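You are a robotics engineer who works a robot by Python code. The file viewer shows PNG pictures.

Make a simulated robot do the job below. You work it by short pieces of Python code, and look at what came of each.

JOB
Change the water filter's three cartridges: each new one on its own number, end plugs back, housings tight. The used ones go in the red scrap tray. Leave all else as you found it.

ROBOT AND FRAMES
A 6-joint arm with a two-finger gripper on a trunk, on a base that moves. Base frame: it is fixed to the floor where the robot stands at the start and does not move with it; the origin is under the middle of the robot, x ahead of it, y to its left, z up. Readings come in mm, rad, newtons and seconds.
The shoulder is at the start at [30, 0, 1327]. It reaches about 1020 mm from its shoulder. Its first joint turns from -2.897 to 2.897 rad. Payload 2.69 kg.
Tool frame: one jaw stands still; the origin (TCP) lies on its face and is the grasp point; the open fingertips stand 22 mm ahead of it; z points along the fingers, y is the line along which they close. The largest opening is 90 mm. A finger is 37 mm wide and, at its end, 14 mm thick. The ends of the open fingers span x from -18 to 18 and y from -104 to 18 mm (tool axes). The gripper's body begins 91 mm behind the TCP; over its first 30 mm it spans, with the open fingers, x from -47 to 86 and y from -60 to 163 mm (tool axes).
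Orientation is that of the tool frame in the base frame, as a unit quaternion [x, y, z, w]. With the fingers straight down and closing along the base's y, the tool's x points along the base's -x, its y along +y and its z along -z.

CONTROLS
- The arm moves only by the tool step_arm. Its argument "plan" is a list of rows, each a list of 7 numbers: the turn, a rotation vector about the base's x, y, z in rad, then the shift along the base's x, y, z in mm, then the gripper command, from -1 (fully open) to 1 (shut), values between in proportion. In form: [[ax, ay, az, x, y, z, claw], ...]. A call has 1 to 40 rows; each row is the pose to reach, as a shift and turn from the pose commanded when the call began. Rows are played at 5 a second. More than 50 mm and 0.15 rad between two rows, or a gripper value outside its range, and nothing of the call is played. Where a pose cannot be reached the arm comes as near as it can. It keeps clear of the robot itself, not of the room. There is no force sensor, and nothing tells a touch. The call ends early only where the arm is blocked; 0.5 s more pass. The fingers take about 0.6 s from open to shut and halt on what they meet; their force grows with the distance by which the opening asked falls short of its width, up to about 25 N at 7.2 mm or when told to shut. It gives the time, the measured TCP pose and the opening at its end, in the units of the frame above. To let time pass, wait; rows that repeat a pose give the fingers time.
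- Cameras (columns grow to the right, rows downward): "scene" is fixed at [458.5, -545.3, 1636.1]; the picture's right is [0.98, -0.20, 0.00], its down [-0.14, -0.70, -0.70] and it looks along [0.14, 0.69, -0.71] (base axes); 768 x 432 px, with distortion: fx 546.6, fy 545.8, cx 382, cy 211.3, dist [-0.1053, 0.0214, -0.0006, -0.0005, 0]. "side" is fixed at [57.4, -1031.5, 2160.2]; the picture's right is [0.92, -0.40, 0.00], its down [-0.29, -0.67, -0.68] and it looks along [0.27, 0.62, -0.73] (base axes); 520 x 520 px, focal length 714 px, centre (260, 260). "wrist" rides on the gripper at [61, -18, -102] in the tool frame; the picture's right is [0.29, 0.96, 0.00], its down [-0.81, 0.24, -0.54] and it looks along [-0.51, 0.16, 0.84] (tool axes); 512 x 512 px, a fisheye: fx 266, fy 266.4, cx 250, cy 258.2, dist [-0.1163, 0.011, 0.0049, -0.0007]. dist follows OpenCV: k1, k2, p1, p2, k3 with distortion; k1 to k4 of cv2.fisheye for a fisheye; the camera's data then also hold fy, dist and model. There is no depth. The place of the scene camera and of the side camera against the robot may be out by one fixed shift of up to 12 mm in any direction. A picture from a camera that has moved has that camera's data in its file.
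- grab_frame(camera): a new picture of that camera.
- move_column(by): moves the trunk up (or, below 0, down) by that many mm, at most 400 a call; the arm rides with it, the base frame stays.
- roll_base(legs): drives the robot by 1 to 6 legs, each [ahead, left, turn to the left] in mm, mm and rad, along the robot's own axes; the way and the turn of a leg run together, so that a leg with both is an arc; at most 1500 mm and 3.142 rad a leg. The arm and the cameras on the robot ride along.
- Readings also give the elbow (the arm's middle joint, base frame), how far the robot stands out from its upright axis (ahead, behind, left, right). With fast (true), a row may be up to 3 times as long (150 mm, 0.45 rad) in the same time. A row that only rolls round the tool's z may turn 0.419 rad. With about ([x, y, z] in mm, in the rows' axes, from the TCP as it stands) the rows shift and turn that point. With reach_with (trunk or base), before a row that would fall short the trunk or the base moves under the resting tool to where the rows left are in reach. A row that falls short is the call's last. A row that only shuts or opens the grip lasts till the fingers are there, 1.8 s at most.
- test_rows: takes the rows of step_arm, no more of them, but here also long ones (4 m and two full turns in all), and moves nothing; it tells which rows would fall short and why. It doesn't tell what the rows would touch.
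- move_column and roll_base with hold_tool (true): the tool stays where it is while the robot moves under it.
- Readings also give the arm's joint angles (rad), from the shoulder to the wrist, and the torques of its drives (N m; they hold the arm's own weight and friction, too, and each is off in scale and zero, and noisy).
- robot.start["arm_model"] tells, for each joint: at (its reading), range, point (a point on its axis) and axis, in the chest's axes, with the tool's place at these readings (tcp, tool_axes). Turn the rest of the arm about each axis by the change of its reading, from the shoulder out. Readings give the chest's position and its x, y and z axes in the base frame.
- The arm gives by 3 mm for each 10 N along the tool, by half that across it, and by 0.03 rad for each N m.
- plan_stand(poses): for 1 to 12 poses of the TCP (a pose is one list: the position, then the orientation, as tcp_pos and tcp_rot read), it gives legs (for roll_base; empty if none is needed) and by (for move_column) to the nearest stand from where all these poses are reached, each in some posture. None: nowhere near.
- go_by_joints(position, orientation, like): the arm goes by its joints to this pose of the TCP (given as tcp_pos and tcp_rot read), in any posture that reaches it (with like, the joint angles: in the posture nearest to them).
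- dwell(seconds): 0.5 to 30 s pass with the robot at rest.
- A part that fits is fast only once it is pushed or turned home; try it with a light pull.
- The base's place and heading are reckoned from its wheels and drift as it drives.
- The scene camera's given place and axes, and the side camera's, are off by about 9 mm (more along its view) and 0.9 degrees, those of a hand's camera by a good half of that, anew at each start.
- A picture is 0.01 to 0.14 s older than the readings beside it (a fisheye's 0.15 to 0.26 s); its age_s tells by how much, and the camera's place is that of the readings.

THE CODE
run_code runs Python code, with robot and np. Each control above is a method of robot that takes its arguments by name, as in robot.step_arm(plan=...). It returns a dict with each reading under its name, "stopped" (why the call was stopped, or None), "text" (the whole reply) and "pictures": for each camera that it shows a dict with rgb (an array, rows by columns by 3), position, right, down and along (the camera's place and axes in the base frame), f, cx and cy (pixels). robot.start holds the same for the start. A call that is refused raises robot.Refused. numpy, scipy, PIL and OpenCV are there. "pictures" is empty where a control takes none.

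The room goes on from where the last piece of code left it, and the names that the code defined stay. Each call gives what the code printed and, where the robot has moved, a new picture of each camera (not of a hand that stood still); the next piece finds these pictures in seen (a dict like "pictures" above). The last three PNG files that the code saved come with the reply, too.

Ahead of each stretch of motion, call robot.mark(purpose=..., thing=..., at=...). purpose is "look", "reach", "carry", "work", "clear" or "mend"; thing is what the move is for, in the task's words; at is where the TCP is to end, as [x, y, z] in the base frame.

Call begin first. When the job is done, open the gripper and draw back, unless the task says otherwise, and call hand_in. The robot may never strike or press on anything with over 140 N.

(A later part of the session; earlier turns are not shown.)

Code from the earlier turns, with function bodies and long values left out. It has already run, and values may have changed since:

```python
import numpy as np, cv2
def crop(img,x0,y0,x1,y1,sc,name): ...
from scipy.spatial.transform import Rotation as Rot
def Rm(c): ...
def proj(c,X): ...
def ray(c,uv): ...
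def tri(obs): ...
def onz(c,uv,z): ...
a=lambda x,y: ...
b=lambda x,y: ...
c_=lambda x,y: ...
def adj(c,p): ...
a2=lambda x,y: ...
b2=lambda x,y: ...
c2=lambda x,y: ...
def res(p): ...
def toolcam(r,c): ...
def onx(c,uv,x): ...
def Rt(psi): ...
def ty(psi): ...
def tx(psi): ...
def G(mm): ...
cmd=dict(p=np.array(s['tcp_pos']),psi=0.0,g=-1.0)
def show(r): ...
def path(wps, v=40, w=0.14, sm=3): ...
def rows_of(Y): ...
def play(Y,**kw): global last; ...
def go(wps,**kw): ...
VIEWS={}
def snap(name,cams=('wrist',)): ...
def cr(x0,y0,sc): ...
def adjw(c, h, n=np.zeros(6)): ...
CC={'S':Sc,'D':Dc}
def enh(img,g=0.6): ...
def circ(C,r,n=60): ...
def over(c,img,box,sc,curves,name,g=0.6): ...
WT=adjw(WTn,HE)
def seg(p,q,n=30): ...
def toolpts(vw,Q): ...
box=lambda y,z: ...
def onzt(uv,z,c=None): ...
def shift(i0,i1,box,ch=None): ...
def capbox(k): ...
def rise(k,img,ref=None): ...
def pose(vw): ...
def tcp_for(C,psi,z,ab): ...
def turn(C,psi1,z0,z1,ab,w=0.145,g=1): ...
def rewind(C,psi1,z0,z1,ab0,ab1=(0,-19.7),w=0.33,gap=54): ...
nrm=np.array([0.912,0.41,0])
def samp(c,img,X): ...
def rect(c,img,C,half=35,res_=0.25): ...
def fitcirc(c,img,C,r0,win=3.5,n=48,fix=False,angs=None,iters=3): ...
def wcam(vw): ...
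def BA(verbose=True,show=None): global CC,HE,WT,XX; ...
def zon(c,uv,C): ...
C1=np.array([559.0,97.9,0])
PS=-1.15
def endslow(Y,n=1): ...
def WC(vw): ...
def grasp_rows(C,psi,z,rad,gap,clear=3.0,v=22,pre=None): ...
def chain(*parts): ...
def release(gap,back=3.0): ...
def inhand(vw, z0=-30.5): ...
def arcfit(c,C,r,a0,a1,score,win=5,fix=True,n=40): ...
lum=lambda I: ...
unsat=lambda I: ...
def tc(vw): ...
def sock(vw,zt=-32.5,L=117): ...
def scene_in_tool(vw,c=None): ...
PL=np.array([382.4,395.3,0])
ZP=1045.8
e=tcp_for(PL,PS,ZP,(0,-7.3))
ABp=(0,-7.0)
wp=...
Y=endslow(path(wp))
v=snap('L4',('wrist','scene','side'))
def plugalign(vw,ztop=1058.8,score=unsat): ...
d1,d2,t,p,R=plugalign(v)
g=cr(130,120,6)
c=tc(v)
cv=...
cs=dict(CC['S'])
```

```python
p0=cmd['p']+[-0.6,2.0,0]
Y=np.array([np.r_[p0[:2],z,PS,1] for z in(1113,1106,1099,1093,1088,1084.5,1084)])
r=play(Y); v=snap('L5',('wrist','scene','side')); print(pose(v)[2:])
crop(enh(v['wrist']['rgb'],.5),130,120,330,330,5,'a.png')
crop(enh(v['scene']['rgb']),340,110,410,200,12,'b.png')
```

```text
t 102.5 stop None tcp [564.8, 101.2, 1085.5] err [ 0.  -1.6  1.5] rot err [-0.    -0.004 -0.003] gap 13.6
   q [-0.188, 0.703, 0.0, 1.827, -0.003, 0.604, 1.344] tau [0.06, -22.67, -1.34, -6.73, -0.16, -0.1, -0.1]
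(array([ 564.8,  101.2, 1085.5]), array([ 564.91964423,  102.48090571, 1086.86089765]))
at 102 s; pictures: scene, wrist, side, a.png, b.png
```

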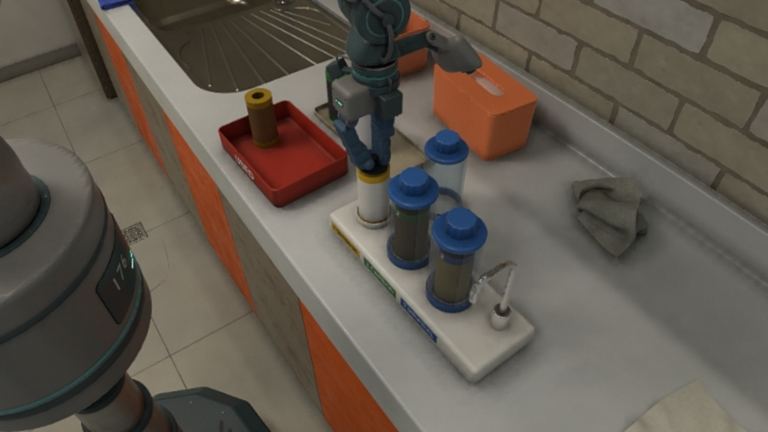

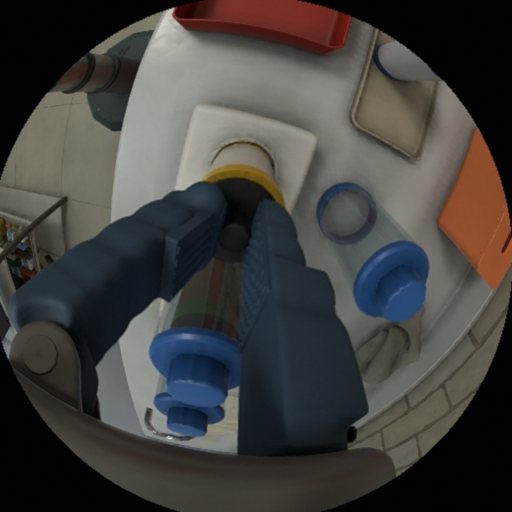

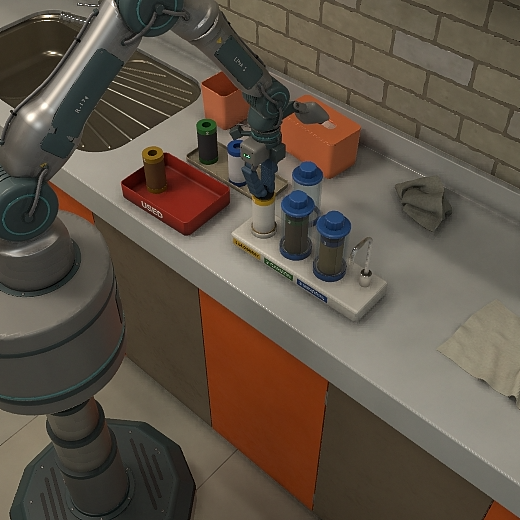

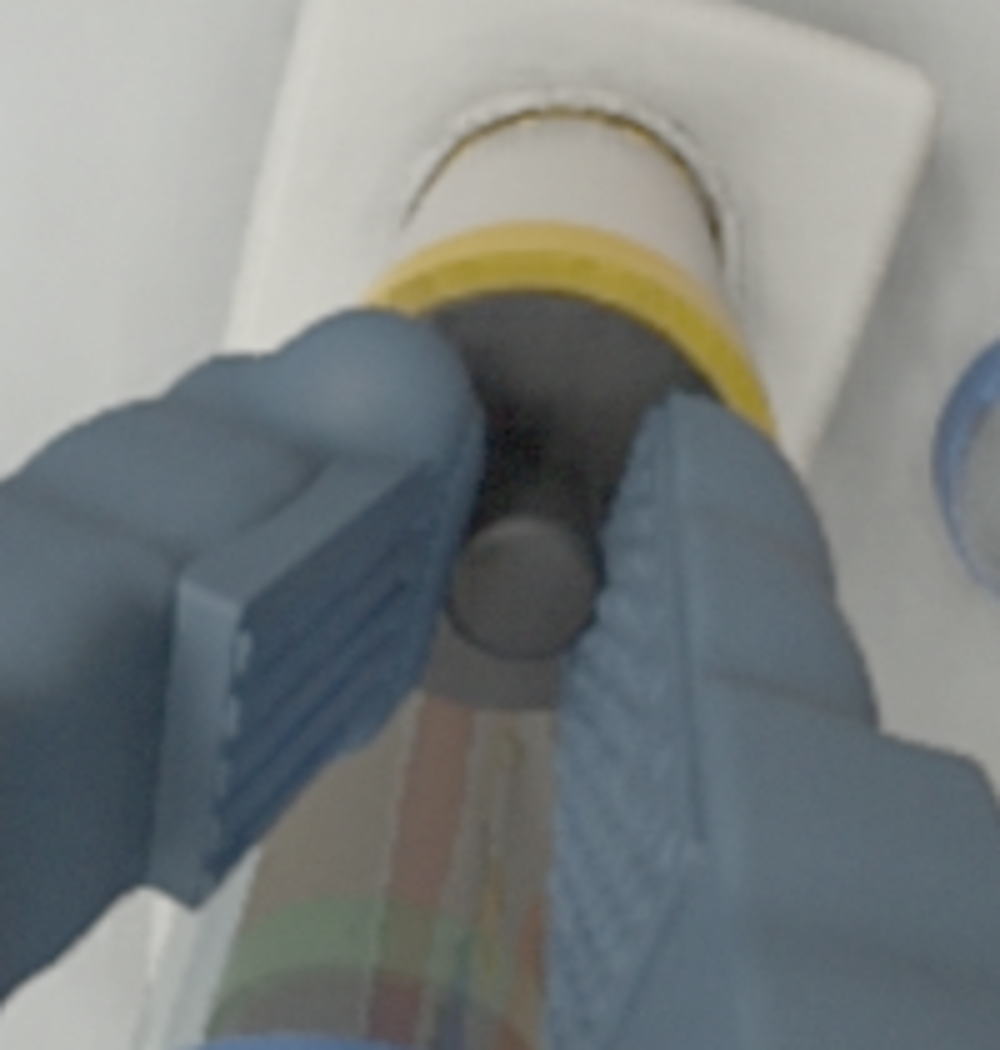

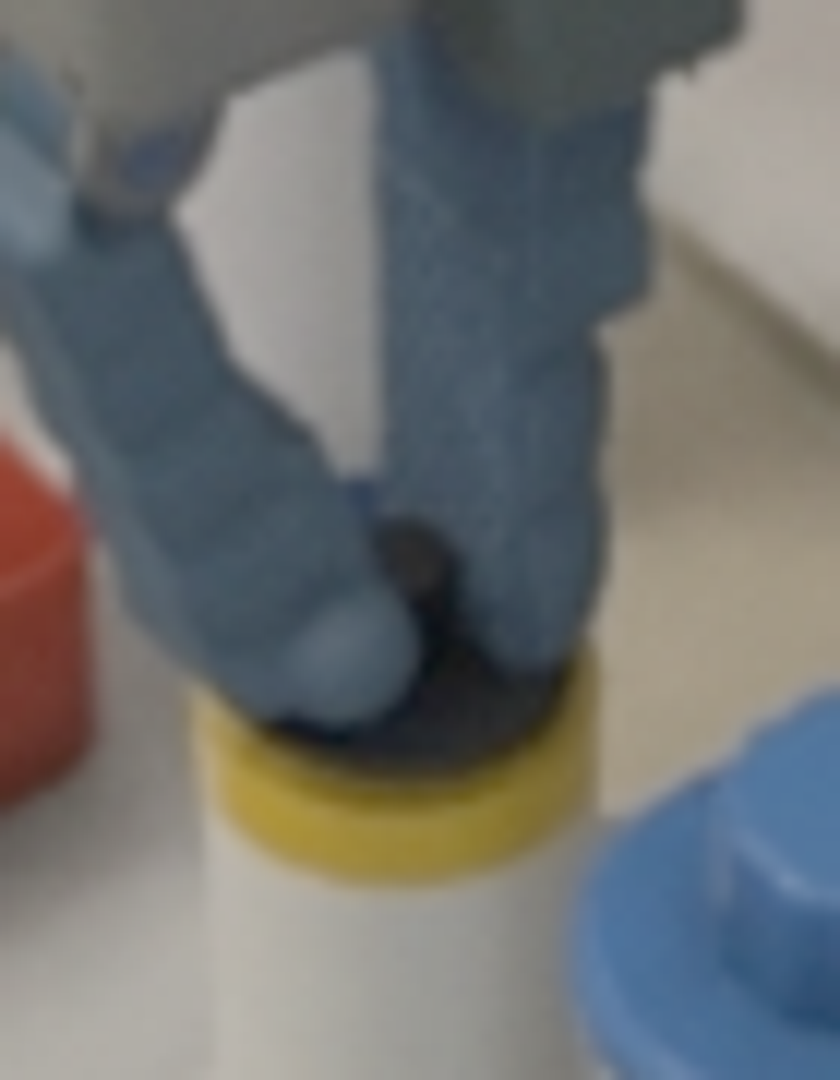

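```python
def capfit(vw,C,z):
    c=WC(vw); return fitcirc(c,c['rgb'],[C[0],C[1],z],38,win=4,n=72)
for n in('I1','L4','L5','K2'): print(n,capfit(VIEWS[n],[692.5,135.1],1067-23.4))
cs=dict(CC['S']); cs['rgb']=v['scene']['rgb']; print(fitcirc(cs,cs['rgb'],[692.5,135.1,1067],19.5,win=3))
for n in('G15','H1','H2'):
    c=tc(VIEWS[n]); angs=np.r_[np.linspace(-1.0,1.0,30),np.pi+np.linspace(-.55,.55,16)]
    o=fitcirc(c,c['rgb'],[0,-19.6,8.3+23.4],38,win=4,angs=angs); p,R,_,_=pose(VIEWS[n]); print(n,o,p+R@o[0])
```

```text
I1 (array([ 689.13824987,  136.65538676, 1043.6       ]), np.float64(37.978476327719385), np.float64(0.41939025317481793), 72)
L4 (array([ 690.23914714,  135.70711952, 1043.6       ]), np.float64(37.004286601389495), np.float64(0.2874931304963013), 72)
L5 (array([ 692.06855816,  134.77897398, 1043.6       ]), np.float64(37.36341718617014), np.float64(0.32335745159235785), 72)
K2 (array([ 691.61473162,  136.11630121, 1043.6       ]), np.float64(37.29004513176108), np.float64(0.33203244982406943), 72)
(array([ 690.95625766,  133.98296549, 1067.        ]), np.float64(20.096401901314884), np.float64(0.38392181261173164), 48)
G15 (array([  0.31036849, -19.80226782,  31.7       ]), np.float64(37.81788632493061), np.float64(0.11876951835382243), 46) [ 558.07013946   98.06059176 1098.33850723]
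H1 (array([  0.27793834, -19.9010938 ,  31.7       ]), np.float64(37.82627632292162), np.float64(0.10264496909921661), 46) [ 691.29607553  136.63973064 1057.53609832]
H2 (array([  0.25876166, -19.90547055,  31.7       ]), np.float64(37.81704814408148), np.float64(0.1017676027402814), 46) [ 692.43951869  134.78717601 1043.6271563 ]
at 102 s; pictures: none, as the robot has not moved
```

```python
P1=np.array([691.5,135.5,0]); PH=0.5; ZH=1074.0
robot.mark(purpose='clear',thing='end plug 1',at=list(cmd['p']+[0,0,40]))
def release(gap,back=3.0,up=1.5):
    p,ps=cmd['p'],cmd['psi']
    return np.array([np.r_[p+[0,0,up*.7],ps,G(gap)],np.r_[p+back*ty(ps)+[0,0,up+2],ps,G(gap)]])
Y=chain(lambda:release(28,2,2),lambda:grasp_rows(P1,PH,ZH,19.8,54,clear=3.5,v=14,pre=[(cmd['p']+[0,0,42],PS+.1,G(34),22),(np.array([625,135,1142]),-0.35,G(46)),(tcp_for(P1,PH,1112,(0,-23.3)),PH,G(54))]))
print(Y.round(2))
robot.mark(purpose='reach',thing='housing 1',at=list(Y[-1,:3]))
r=play(Y); v=snap('M1',('wrist','scene','side')); print(pose(v)[2:])
crop(enh(v['wrist']['rgb']),130,100,330,300,5,'a.png')
crop(enh(v['scene']['rgb']),340,110,480,250,8,'b.png')
```

```text
[[ 564.79  102.76 1085.4    -1.15    0.38]
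 [ 566.61  103.58 1088.     -1.15    0.38]
 [ 566.61  103.58 1098.69   -1.12    0.34]
 [ 566.82  103.69 1119.73   -1.07    0.28]
 [ 572.7   106.85 1131.25   -0.98    0.22]
 [ 584.05  112.96 1133.58   -0.84    0.16]
 [ 595.4   119.07 1135.92   -0.7     0.11]
 [ 606.75  125.18 1138.25   -0.57    0.06]
 [ 618.1   131.29 1140.58   -0.43    0.01]
 [ 628.34  136.17 1139.73   -0.3    -0.03]
 [ 637.33  139.67 1135.32   -0.16   -0.06]
 [ 646.19  143.02 1130.51   -0.02   -0.09]
 [ 655.04  146.37 1125.71    0.11   -0.12]
 [ 663.9   149.73 1120.91    0.25   -0.15]
 [ 672.76  153.08 1116.1     0.38   -0.18]
 [ 678.76  155.35 1108.46    0.48   -0.19]
 [ 680.33  155.95 1096.41    0.5    -0.2 ]
 [ 680.33  155.95 1082.8     0.5    -0.2 ]
 [ 680.33  155.95 1076.      0.5    -0.2 ]
 [ 682.01  152.88 1074.      0.5    -0.09]
 [ 682.01  152.88 1074.      0.5     1.  ]]
t 107.8 stop None tcp [682.4, 153.6, 1073.7] err [ 0.4  0.7 -0.3] rot err [-0.004 -0.001  0.004] gap 40.7
   q [-0.232, 0.956, 0.0, 1.321, -0.003, 0.859, -0.271] tau [0.38, -29.25, -1.48, -8.43, 0.06, 0.11, -0.21]
(array([ 682.4,  153.6, 1073.7]), array([ 681.54381945,  152.6389765 , 1074.36198118]))
at 108 s; pictures: scene, wrist, side, a.png, b.png
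```

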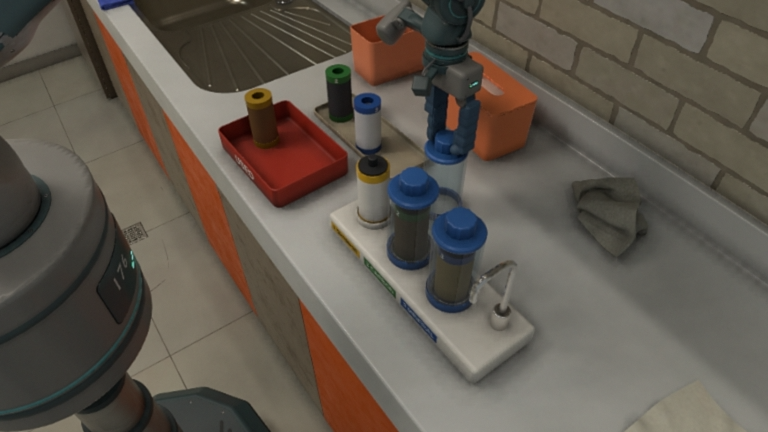

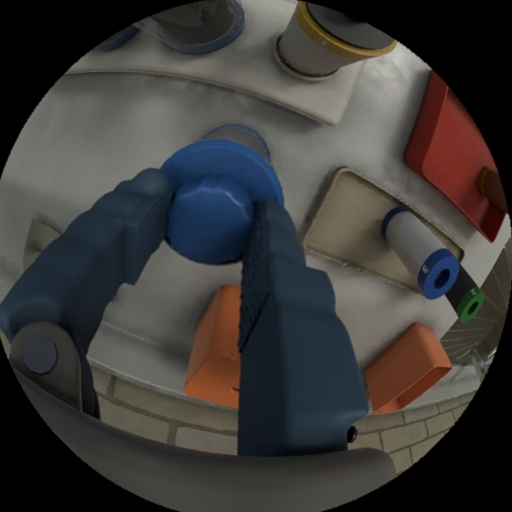

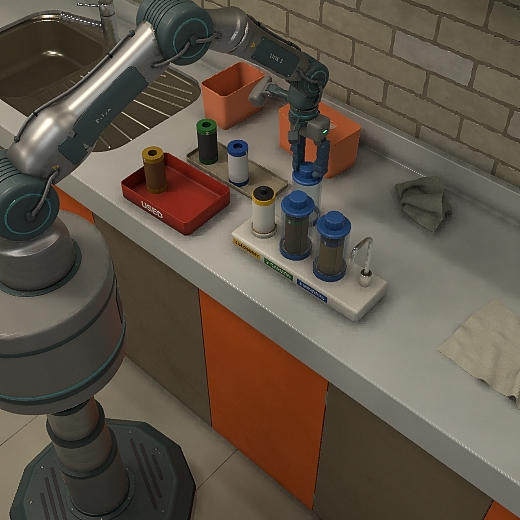

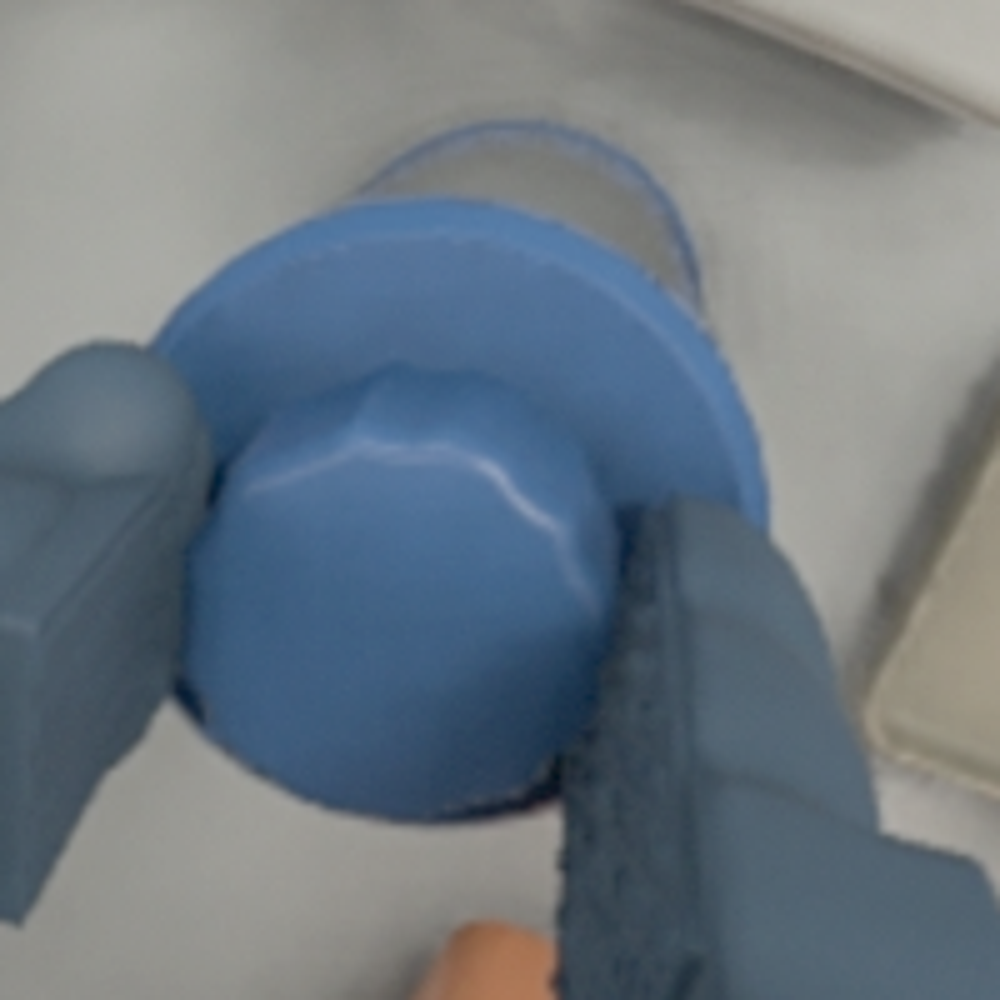

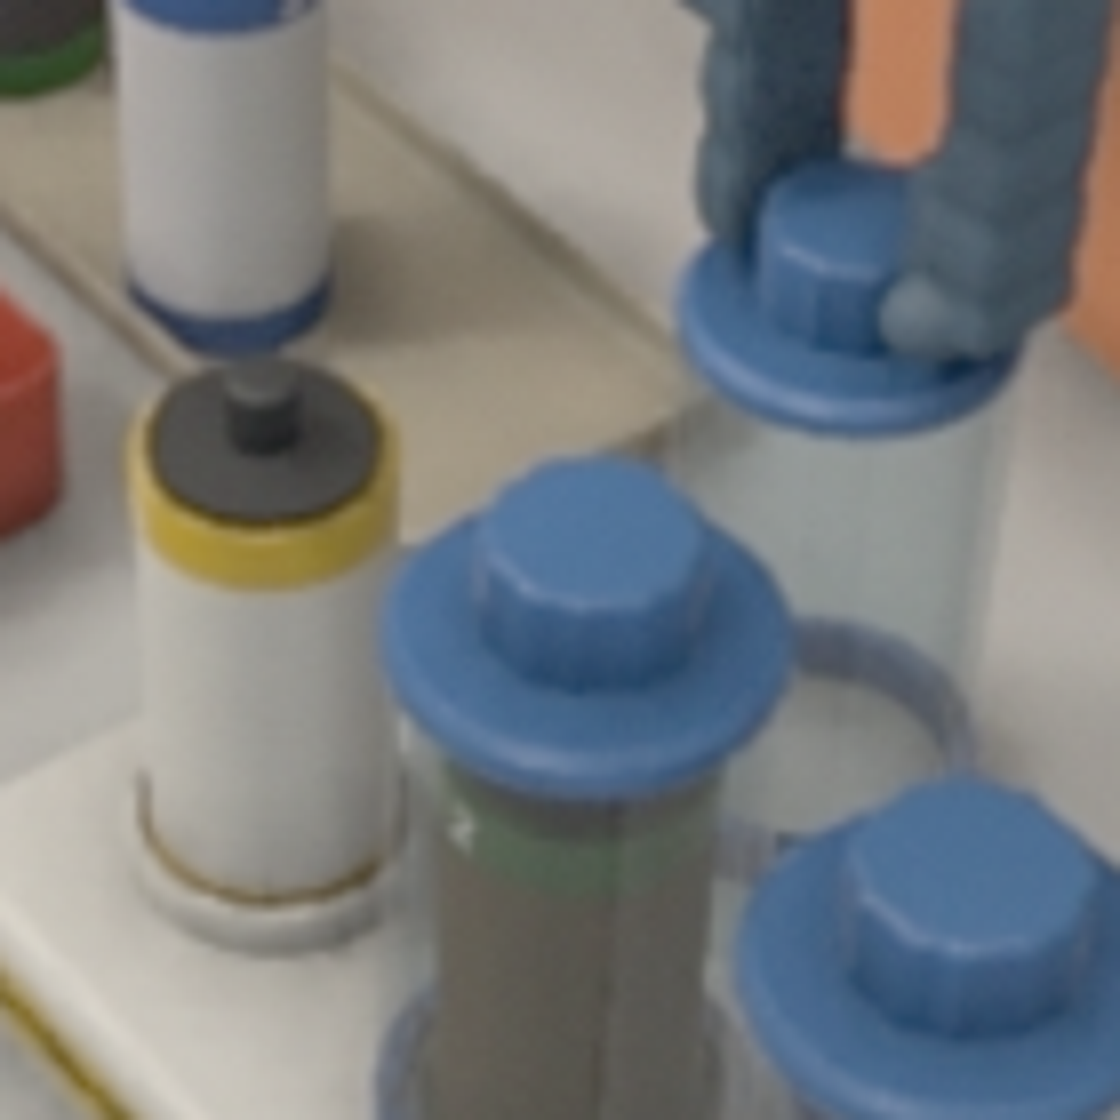

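```python
blu=lambda I:-(I[...,2]-I[...,0])
def house(vw,zk=7.0):
    c=tc(vw); angs=np.r_[np.linspace(-1.0,1.0,30),np.pi+np.linspace(-.55,.55,16)]
    C=np.array([0,-19.7,zk+23.4]); cp=np.array(c['position'])
    for i in range(3):
        o=fitcirc(c,c['rgb'],C,37.82,win=3,angs=angs); C=cp+(o[0]-cp)*37.82/o[1]
    b=arcfit(c,[C[0],C[1],C[2]+144.5],36.5,-30,60,blu,win=5)
    return C.round(2),b
for n in('G1','G5','G8','G12','G13','G14','G15','H1','H2','M1'):
    C,b=house(VIEWS[n]); p,R,_,_=pose(VIEWS[n]); print(n,C,b,'base: cap',(p+R@C).round(1),'foot',(p+R@b[0]).round(1))
```

```text
G1 [  2.32 -19.85  31.27] (array([  5.08, -20.06, 175.77]), np.float64(36.5), 0.23) base: cap [ 561.7   99.3 1086. ] foot [564.4 100.7 941.5]
G5 [  2.4  -19.73  31.65] (array([  5.64, -20.11, 176.15]), np.float64(36.5), 0.16) base: cap [ 559.    97.9 1088. ] foot [561.9  97.  943.5]
G8 [  0.88 -19.86  33.41] (array([  3.12, -19.61, 177.91]), np.float64(36.5), 0.14) base: cap [ 559.4   98.4 1089.8] foot [557.1  99.5 945.3]
G12 [  0.01 -19.86  32.12] (array([  2.25, -19.71, 176.62]), np.float64(36.5), 0.15) base: cap [ 558.7   98.  1092. ] foot [557.7 100.  947.5]
G13 [  0.01 -19.72  32.25] (array([  2.54, -19.45, 176.75]), np.float64(36.5), 0.24) base: cap [ 559.2   97.2 1093.2] foot [561.4  96.2 948.7]
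G14 [  0.27 -19.75  30.9 ] (array([  2.26, -19.01, 175.4 ]), np.float64(36.5), 0.32) base: cap [ 558.5   97.5 1094.3] foot [561.2  97.8 949.8]
G15 [  0.3  -19.79  31.73] (array([  2.88, -19.94, 176.23]), np.float64(36.5), 0.16) base: cap [ 558.1   98.1 1098.3] foot [554.8  99.3 953.8]
H1 [  0.28 -19.91  31.7 ] (array([  2.92, -19.75, 176.2 ]), np.float64(36.5), 0.15) base: cap [ 691.3  136.6 1057.5] foot [688.7 137.5 913. ]
H2 [  0.26 -19.92  31.71] (array([  2.79, -20.  , 176.21]), np.float64(36.5), 0.25) base: cap [ 692.4  134.8 1043.6] foot [689.8 135.4 899.1]
M1 [  0.75 -19.97  31.65] (array([  3.29, -18.69, 176.15]), np.float64(36.5), 0.16) base: cap [ 691.   135.1 1042.5] foot [688.4 134.4 898. ]
at 108 s; pictures: none, as the robot has not moved
```

```python
C1=np.array([558.9,98.1,0]); AB=(0.8,-19.4); psi=PH
robot.mark(purpose='carry',thing='housing 1',at=list(tcp_for(C1,psi,1125,AB)))
wp=[(cmd['p']+[0,0,20],psi,1,15),(cmd['p']+[0,0,140],psi,1,36),(tcp_for(C1+62*nrm,psi,1283,AB),psi,1,36),(tcp_for(C1,psi,1285,AB),psi,1,26),(tcp_for(C1,psi,1255,AB),psi,1,15),(tcp_for(C1,psi,1160,AB),psi,1,26),(tcp_for(C1,psi,1137,AB),psi,1,11)]
Y=endslow(path(wp)); print(Y[:,:3].round(0).tolist())
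r=play(Y); v=snap('M2',('wrist','scene','side')); print(pose(v)[2:])
C,b=house(v); p,R,_,_=pose(v); print(C,b,'base: cap',(p+R@C).round(1),'foot',(p+R@(b[0]-[2.4,0,0])).round(1))
crop(enh(v['wrist']['rgb']),180,105,290,185,12,'a.png')
crop(enh(v['scene']['rgb']),345,180,405,240,16,'b.png')
crop(enh(v['side']['rgb']),238,200,292,250,18,'c.png')
```

```text
[[682.0, 153.0, 1079.0], [682.0, 153.0, 1093.0], [682.0, 153.0, 1119.0], [682.0, 153.0, 1152.0], [680.0, 153.0, 1186.0], [669.0, 151.0, 1217.0], [650.0, 148.0, 1243.0], [624.0, 143.0, 1265.0], [600.0, 136.0, 1278.0], [576.0, 127.0, 1284.0], [560.0, 120.0, 1280.0], [551.0, 116.0, 1271.0], [550.0, 116.0, 1254.0], [550.0, 116.0, 1233.0], [550.0, 116.0, 1208.0], [550.0, 116.0, 1183.0], [550.0, 116.0, 1163.0], [550.0, 116.0, 1148.0], [550.0, 116.0, 1141.0], [550.0, 116.0, 1137.0], [550.0, 116.0, 1137.0]]
t 112.2 stop None tcp [550.7, 116.1, 1137.2] err [0.4 0.6 0.2] rot err [-0.002 -0.     0.004] gap 40.7
   q [-0.22, 0.593, 0.0, 1.855, -0.002, 0.688, -0.283] tau [0.43, -23.44, -1.32, -8.58, 0.16, 0.0, -0.14]
(array([ 550.7,  116.1, 1137.2]), array([ 551.41905164,  114.78950585, 1138.57406121]))
[  1.21 -20.11  30.98] (array([  3.17, -19.1 , 175.48]), np.float64(36.5), 0.21) base: cap [ 559.7   97.2 1107. ] foot [559.6  97.8 962.5]
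at 112 s; pictures: scene, wrist, side, a.png, b.png, c.png
```

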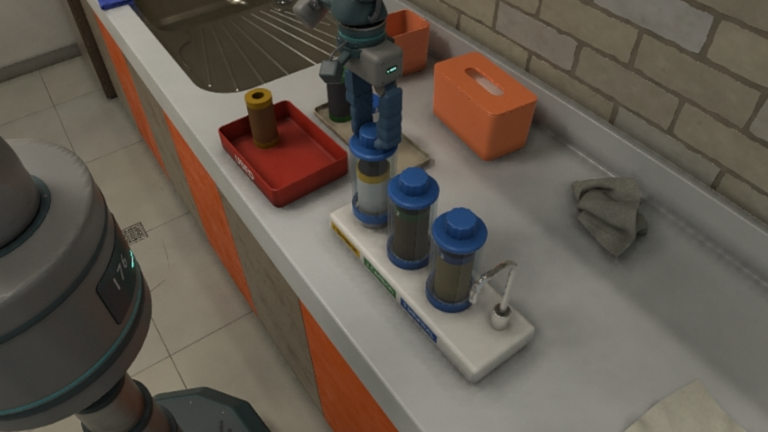

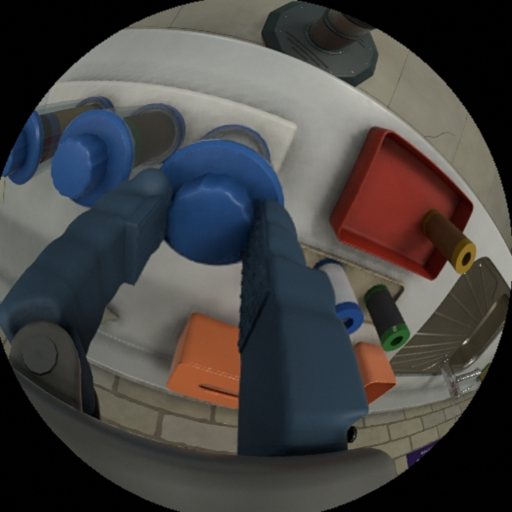

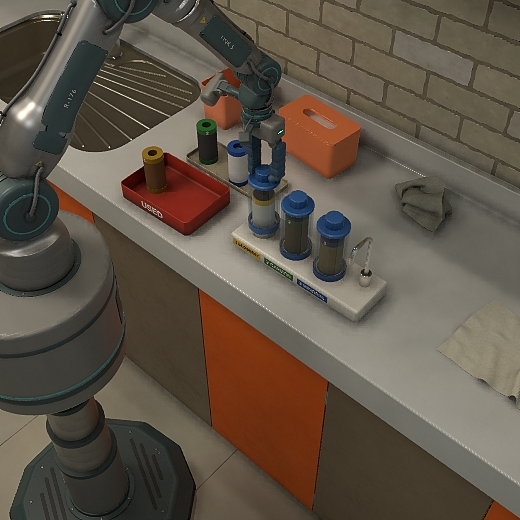

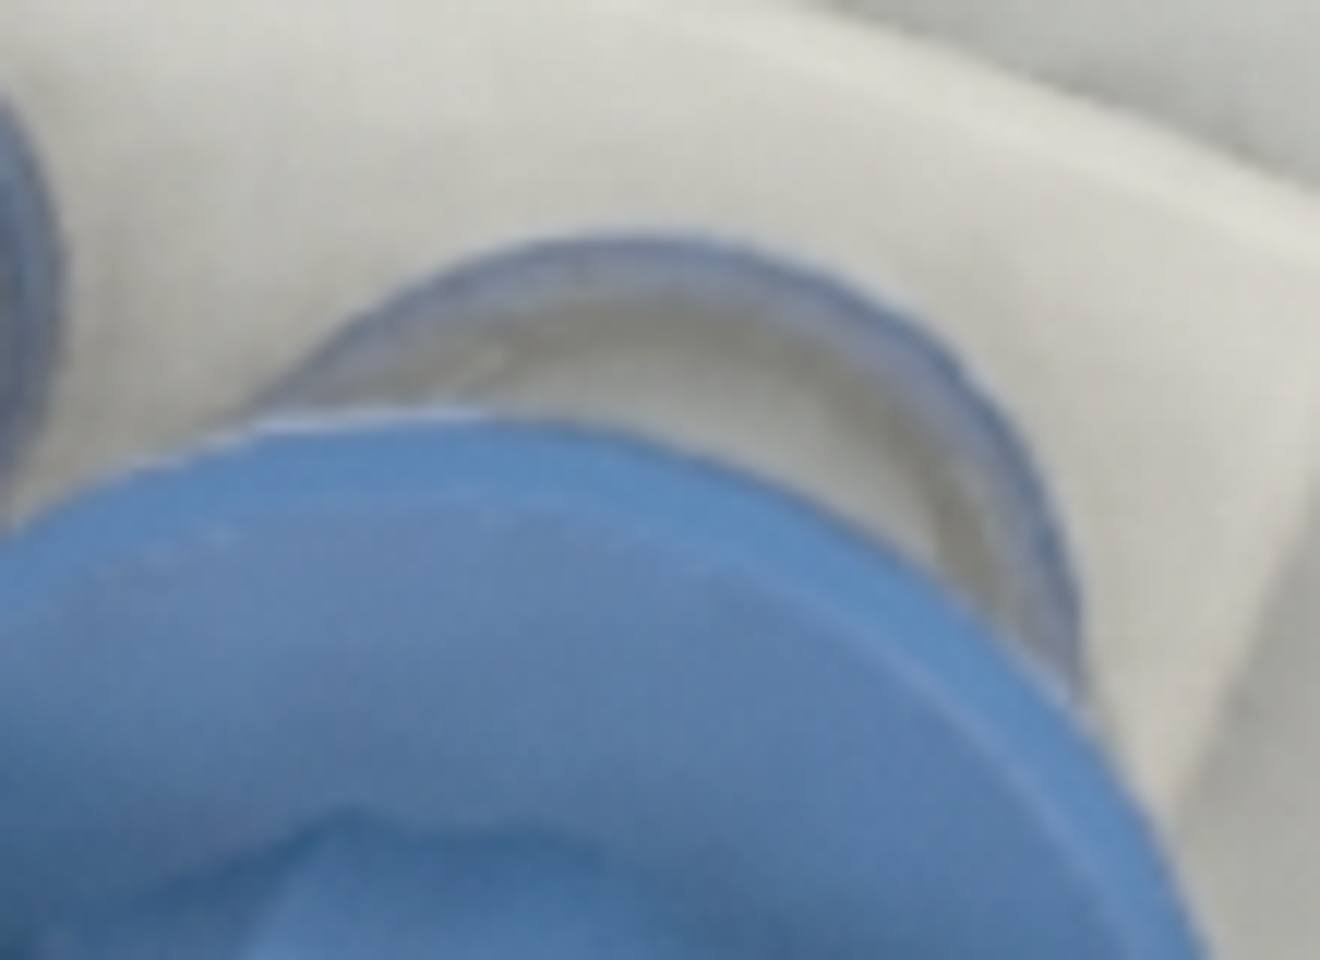

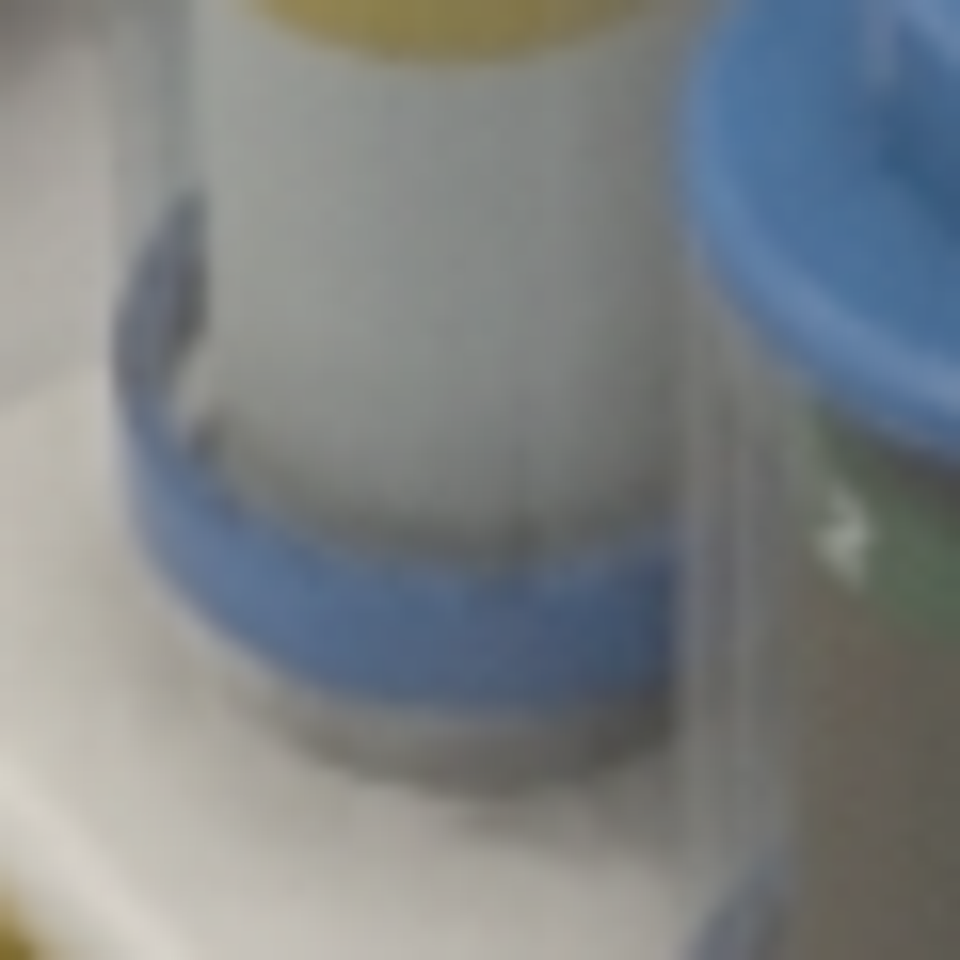

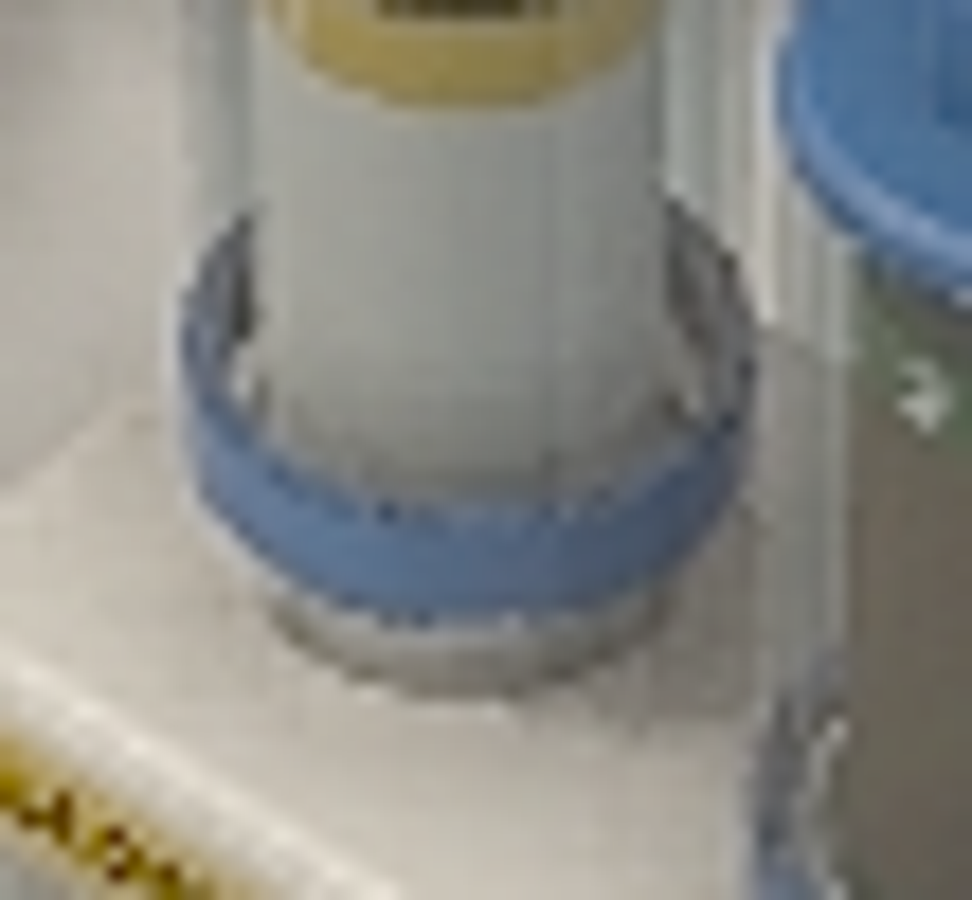

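```python
C1t=C1+[-0.5,0.2,0]; AB=(0.9,-19.6)
Y=np.array([np.r_[tcp_for(C1t,psi,z,AB),psi,1] for z in(1133,1129,1125.5,1123)])
r=play(Y); v=snap('M3',('wrist','scene','side')); print(pose(v)[2:])
C,b=house(v); p,R,_,_=pose(v); print(C,b,'base: cap',(p+R@C).round(1),'foot',(p+R@(b[0]-[2.4,0,0])).round(1))
print([rise(k,v['scene']['rgb']) for k in('k1','k2','k3')])
```

```text
t 113.3 stop None tcp [550.5, 117.0, 1125.6] err [0.7 1.1 2.6] rot err [-0.002 -0.     0.004] gap 40.7
   q [-0.22, 0.614, 0.0, 1.859, -0.002, 0.665, -0.283] tau [1.86, -19.8, -1.63, -6.5, -0.34, 0.02, -0.26]
(array([ 550.5,  117. , 1125.6]), array([ 549.71444897,  115.98616362, 1126.01463407]))
[  0.99 -20.11  31.21] (array([  2.85, -18.88, 175.71]), np.float64(36.5), 0.24) base: cap [ 558.9   98.3 1094.6] foot [558.8  99.4 950.1]
[(array([-2.88, -3.77]), 7.68), (array([-1.13,  0.58]), -1.18), (array([-0.39,  0.18]), -0.37)]
at 113 s; pictures: scene, wrist, side
```

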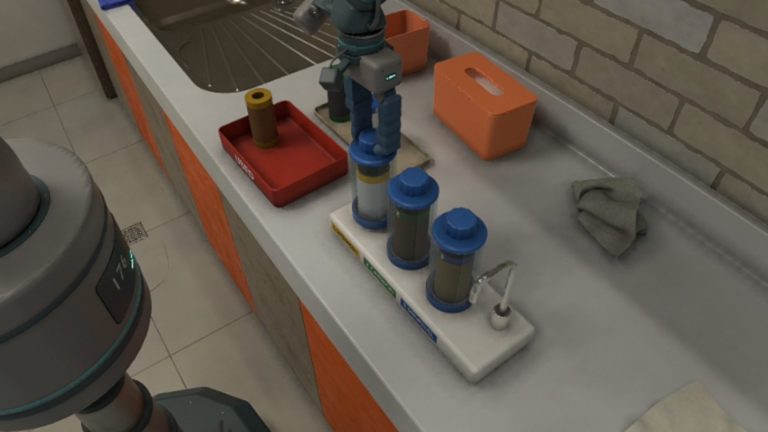

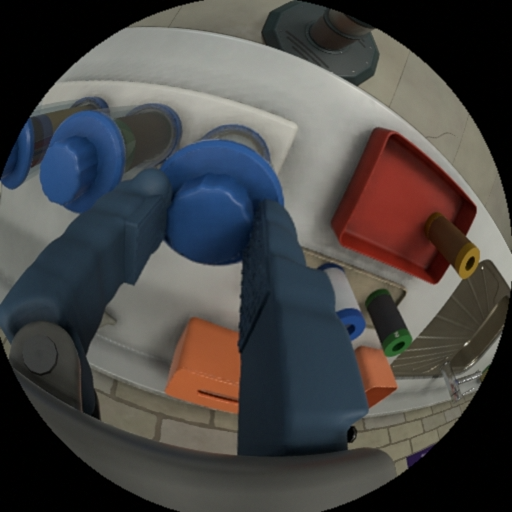

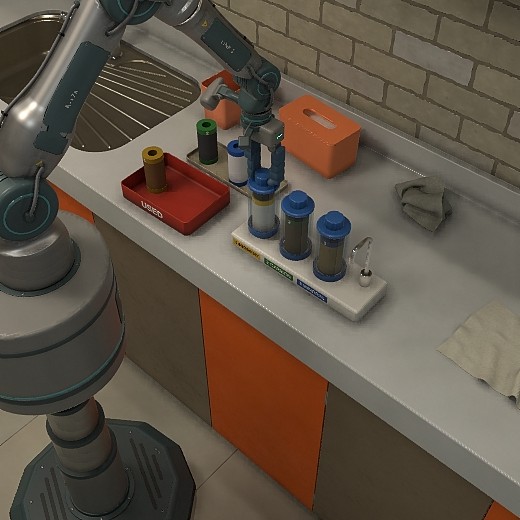

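```python
def status(name,k='k1'):
    v=snap(name,('wrist','scene','side')); C,b=house(v); p,R,_,_=pose(v)
    print(name,'cap in tool',C,'cap',(p+R@C).round(1),'tcp',p.round(1),[rise(k,v['scene']['rgb']) for k in('k1','k2','k3')]); return v,C,p+R@C
Y=turn(C1t,-2.75,1123.5,1122.3,AB)
robot.mark(purpose='work',thing='housing 1: screw on',at=list(Y[-1,:3]))
r=play(Y); v,C,Cb=status('M4')
```

```text
t 118.5 stop None tcp [566.1, 78.5, 1123.8] err [ 1.1 -1.3  1.5] rot err [ 0.004 -0.007  0.003] gap 40.7
   q [-0.145, 0.628, 0.0, 1.838, 0.002, 0.667, 2.89] tau [-0.26, -21.37, -1.57, -5.18, -0.12, 0.37, -0.16]
M4 cap in tool [  0.56 -19.78  30.52] cap [ 558.9   97.3 1094.2] tcp [ 565.8   78.7 1124.7] [(array([-2.84, -2.89]), 5.89), (array([-1.31,  0.58]), -1.18), (array([-0.41,  0.18]), -0.37)]
at 119 s; pictures: scene, wrist, side
```

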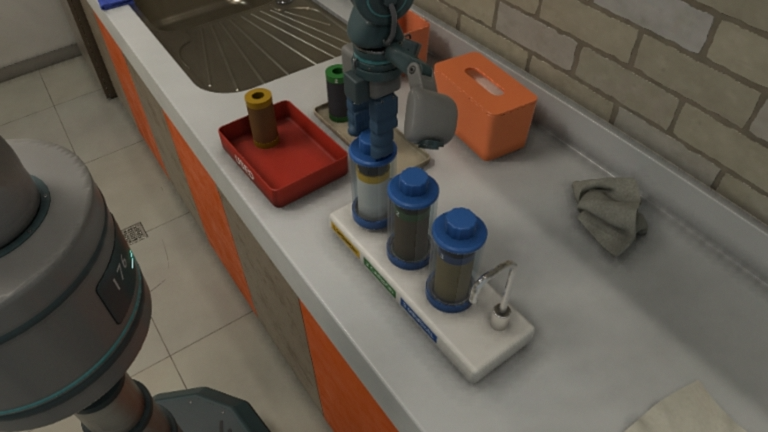

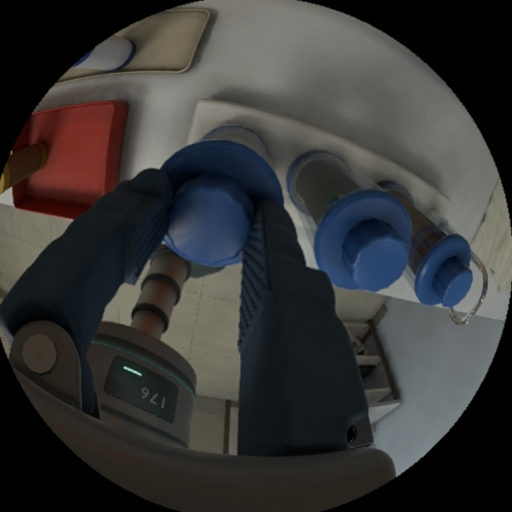

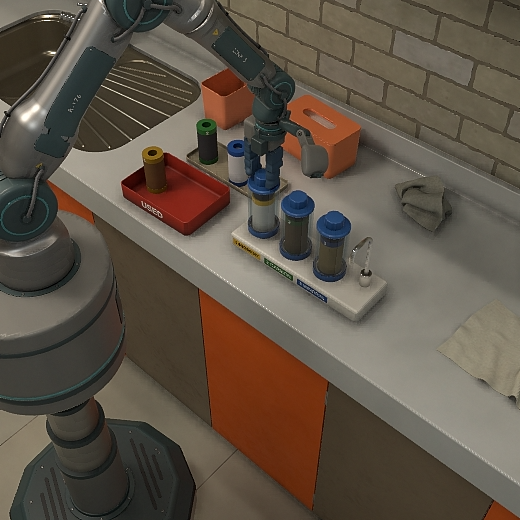

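```python
PITCH=0.41
def stroke(C,psi_start,psi_end,zg,ab_prev,name,what,press=-1.0,z_prev=None,extra=0.0):
    Y=rewind(C,psi_start,zg if z_prev is None else z_prev,zg,ab_prev)
    robot.mark(purpose='reach',thing=what+': fresh grip for the next stroke',at=list(Y[-1,:3]))
    r=play(Y,fast=True); assert not r['stopped'] and 38<r['finger_gap']<42.5
    v,Ct,Cb=status(name+'a'); z=0.5*(pose(v)[0][2]+zg); ab=(float(Ct[0]),-19.75)
    assert abs(ab[0])<3.5
    Y=turn(C,psi_end,z+press,z+press+PITCH*(psi_end-psi_start)+extra,ab)
    robot.mark(purpose='work',thing=what+(': screw on' if psi_end<psi_start else ': unscrew'),at=list(Y[-1,:3]))
    r=play(Y); v,Ct,Cb=status(name+'b'); return ab,v
C1t=np.array([558.6,98.1,0])
AB,v=stroke(C1t,3.07,-2.75,1123.6,AB,'M5','housing 1')
```

```text
t 123.9 stop None tcp [558.1, 77.2, 1124.2] err [ 0.9 -1.3  0.6] rot err [-0.002  0.004  0.004] gap 39.9
   q [-0.148, 0.618, 0.0, 1.857, -0.003, 0.668, -2.922] tau [-0.02, -22.48, -0.55, -8.02, -0.05, -0.23, -0.05]
M5a cap in tool [ -0.24 -19.49  30.95] cap [ 558.1   96.5 1093.5] tcp [ 557.1   77.1 1124.5] [(array([-2.3 , -2.48]), 5.05), (array([-1.25,  0.58]), -1.18), (array([-0.62,  0.32]), -0.66)]
t 132.3 stop None tcp [569.8, 81.1, 1121.9] err [-0.2 -0.9  1.2] rot err [-0.003 -0.003 -0.001] gap 39.9
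   q [-0.152, 0.644, 0.0, 1.815, -0.007, 0.677, 2.695] tau [-0.16, -23.37, -1.41, -8.5, -0.03, -0.07, -0.11]
t 133.1 stop None tcp [566.4, 79.9, 1120.5] err [ 0.  -0.  -0.1] rot err [-0.004 -0.003 -0.003] gap 39.9
   q [-0.148, 0.637, 0.0, 1.829, -0.007, 0.672, 2.906] tau [1.56, -22.06, -1.67, -7.1, -0.35, -0.08, -0.2]
M5b cap in tool [ -0.46 -19.71  30.53] cap [ 558.3   97.3 1090.9] tcp [ 566.1   79.3 1121.5] [(array([-2.6 , -1.46]), 2.97), (array([-1.28,  0.64]), -1.3), (array([-0.65,  0.28]), -0.58)]
at 133 s; pictures: scene, wrist, side
```

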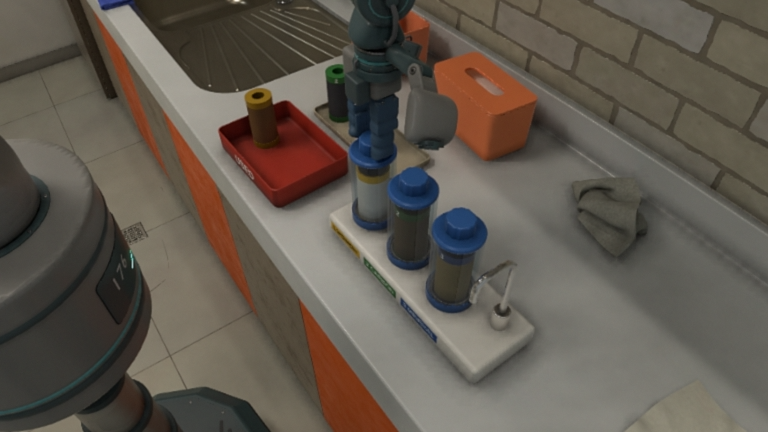

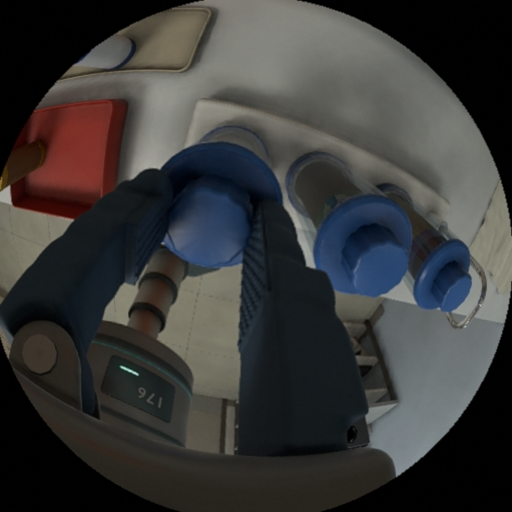

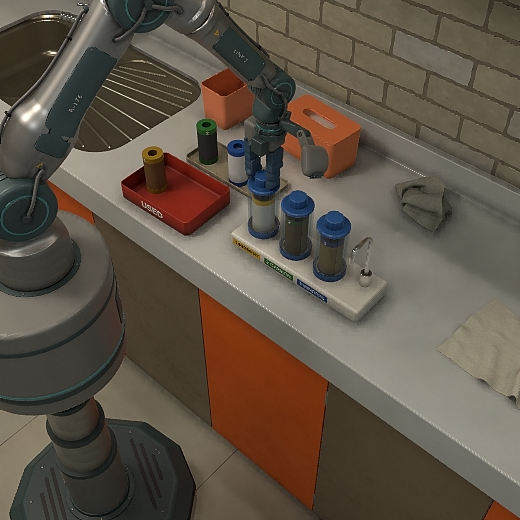

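```python
def turn(C,psi1,z0,z1,ab,w=0.1495,g=1):
    p0=cmd['psi']; n=int(np.ceil(abs(psi1-p0)/w))
    u=np.convolve(np.r_[0,np.linspace(0,1,n+1),1],[.5,.5],'valid')[1:]
    return np.array([np.r_[tcp_for(C,p0+(psi1-p0)*t,z0+(z1-z0)*t,ab),p0+(psi1-p0)*t,g] for t in u])
C1t=np.array([558.5,97.7,0])
AB,v=stroke(C1t,3.07,-2.75,1121.2,AB,'M6','housing 1')
```

```text
t 138.7 stop None tcp [556.9, 77.0, 1120.7] err [-0.2 -1.1 -0.5] rot err [-0.002 -0.002  0.002] gap 40.6
   q [-0.148, 0.62, 0.0, 1.864, -0.005, 0.654, -2.92] tau [0.55, -23.62, -0.68, -6.96, -0.39, 0.28, -0.09]
M6a cap in tool [ -0.15 -19.82  31.12] cap [ 558.6   97.2 1090. ] tcp [ 557.3   77.4 1121.1] [(array([-2.16, -1.05]), 2.14), (array([-1.18,  0.5 ]), -1.02), (array([-0.42,  0.22]), -0.46)]
t 147.1 stop None tcp [566.5, 80.6, 1118.7] err [0.3 1.1 0.9] rot err [-0.004 -0.001  0.001] gap 40.6
   q [-0.148, 0.642, 0.0, 1.829, -0.005, 0.668, 2.902] tau [0.23, -22.06, -1.14, -7.21, -0.16, -0.1, -0.06]
M6b cap in tool [ -0.17 -20.04  30.73] cap [ 559.3   98.4 1088.2] tcp [ 567.1   80.1 1119. ] [(array([-2.19,  0.49]), -1.0), (array([-1.25,  0.67]), -1.36), (array([-0.69,  0.3 ]), -0.62)]
at 147 s; pictures: scene, wrist, side
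```

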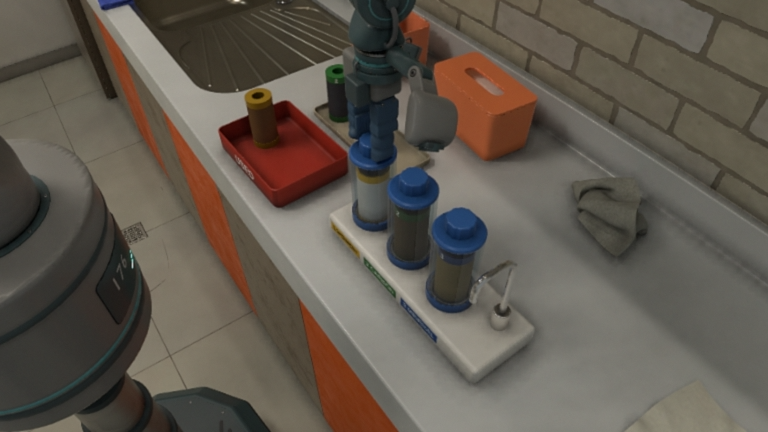

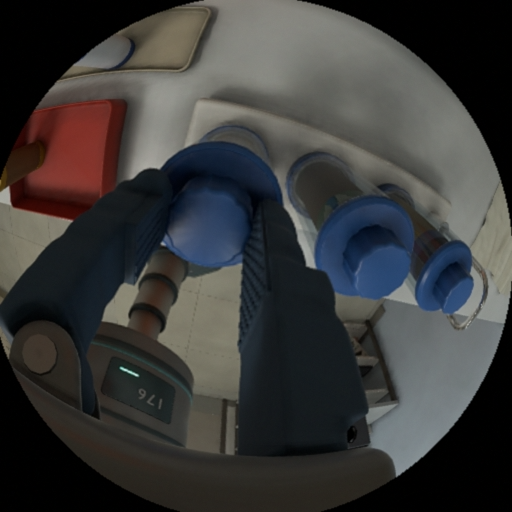

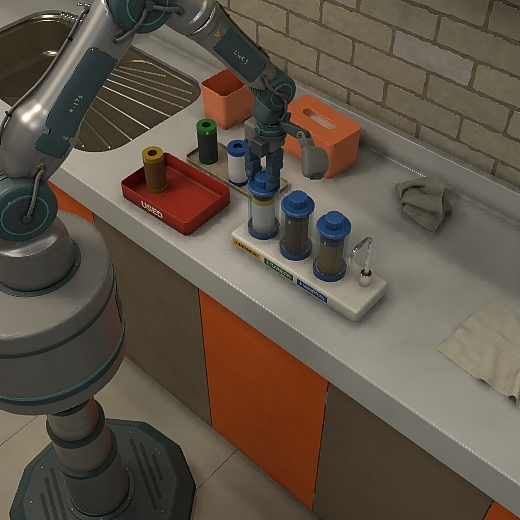

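```python
C1t=np.array([558.7,97.9,0])
AB,v=stroke(C1t,2.5,-0.8,1118.8,AB,'M7','housing 1')
def rz(r): return Rot.from_matrix(Rot.from_quat(r['tcp_rot']).as_matrix()@Rt(cmd['psi']).T).as_rotvec()[2]
def snug(C,ab,step=0.29,lim=0.35,nmax=7):
    for i in range(nmax):
        if last['joint torques'][6]>lim or rz(last)>0.02 or last['stopped'] or cmd['psi']-step<-2.8: break
        z=cmd['p'][2]; p0=cmd['psi']
        play([np.r_[tcp_for(C,p0-step*t,z-PITCH*step*t,ab),p0-step*t,1] for t in(.5,1)]); print('   psi',round(cmd['psi'],2))
snug(C1t,AB)
v,Ct,Cb=status('M8')
im=np.concatenate([enh(VIEWS[n]['wrist']['rgb'])[130:280,150:300] for n in('M7a','M7b','M8')],1); crop(im,0,0,450,150,3.5,'a.png')
```

```text
t 152.0 stop None tcp [548.8, 81.2, 1119.3] err [ 1.9 -0.9  0.5] rot err [0.001 0.002 0.005] gap 40.0
   q [-0.157, 0.609, 0.0, 1.892, -0.002, 0.641, -2.347] tau [-1.33, -23.6, -0.98, -8.19, 0.17, -0.13, -0.08]
M7a cap in tool [ -1.8  -19.77  31.85] cap [ 558.8   97.8 1087.4] tcp [ 548.5   80.8 1119.2] [(array([-1.76,  0.92]), -1.87), (array([-1.19,  0.58]), -1.18), (array([-0.39,  0.35]), -0.72)]
t 157.2 stop None tcp [572.9, 113.3, 1116.9] err [1.3 0.3 0.2] rot err [0.003 0.001 0.003] gap 40.0
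   q [-0.204, 0.661, 0.0, 1.791, 0.005, 0.686, 0.997] tau [1.14, -23.68, -1.69, -5.77, -0.03, 0.6, -0.11]
M7b cap in tool [ -1.92 -19.95  32.35] cap [ 559.8   97.6 1085.7] tcp [ 572.8  112.8 1118.1] [(array([-1.34,  2.09]), -4.26), (array([-1.19,  0.52]), -1.06), (array([-0.53,  0.18]), -0.37)]
t 157.9 stop None tcp [576.8, 107.2, 1117.5] err [ 1.4 -1.4  1. ] rot err [ 0.004 -0.     0.002] gap 40.0
   q [-0.195, 0.667, 0.0, 1.782, 0.005, 0.689, 1.278] tau [0.44, -21.4, -0.51, -5.71, 0.18, 0.61, 0.01]
   psi -1.09
t 158.6 stop None tcp [578.0, 102.9, 1118.3] err [ 0.2 -0.5  1.9] rot err [ 0.005 -0.004  0.005] gap 40.0
   q [-0.185, 0.667, 0.0, 1.778, 0.005, 0.689, 1.555] tau [1.89, -23.0, -1.03, -6.5, -0.41, 0.69, 0.21]
   psi -1.38
t 159.4 stop None tcp [578.4, 97.2, 1118.6] err [-0.1 -0.5  2.3] rot err [ 0.006 -0.003  0.024] gap 40.5
   q [-0.173, 0.668, 0.0, 1.778, 0.007, 0.689, 1.815] tau [0.93, -22.61, -1.15, -6.35, 0.01, 0.47, 0.5]
   psi -1.67
M8 cap in tool [ -1.64 -19.98  32.22] cap [ 558.6   97.3 1085.7] tcp [ 578.6   97.2 1118. ] [(array([-1.82,  1.21]), -2.46), (array([-1.36,  0.49]), -1.0), (array([-0.35,  0.22]), -0.46)]
at 159 s; pictures: scene, wrist, side, a.png
```

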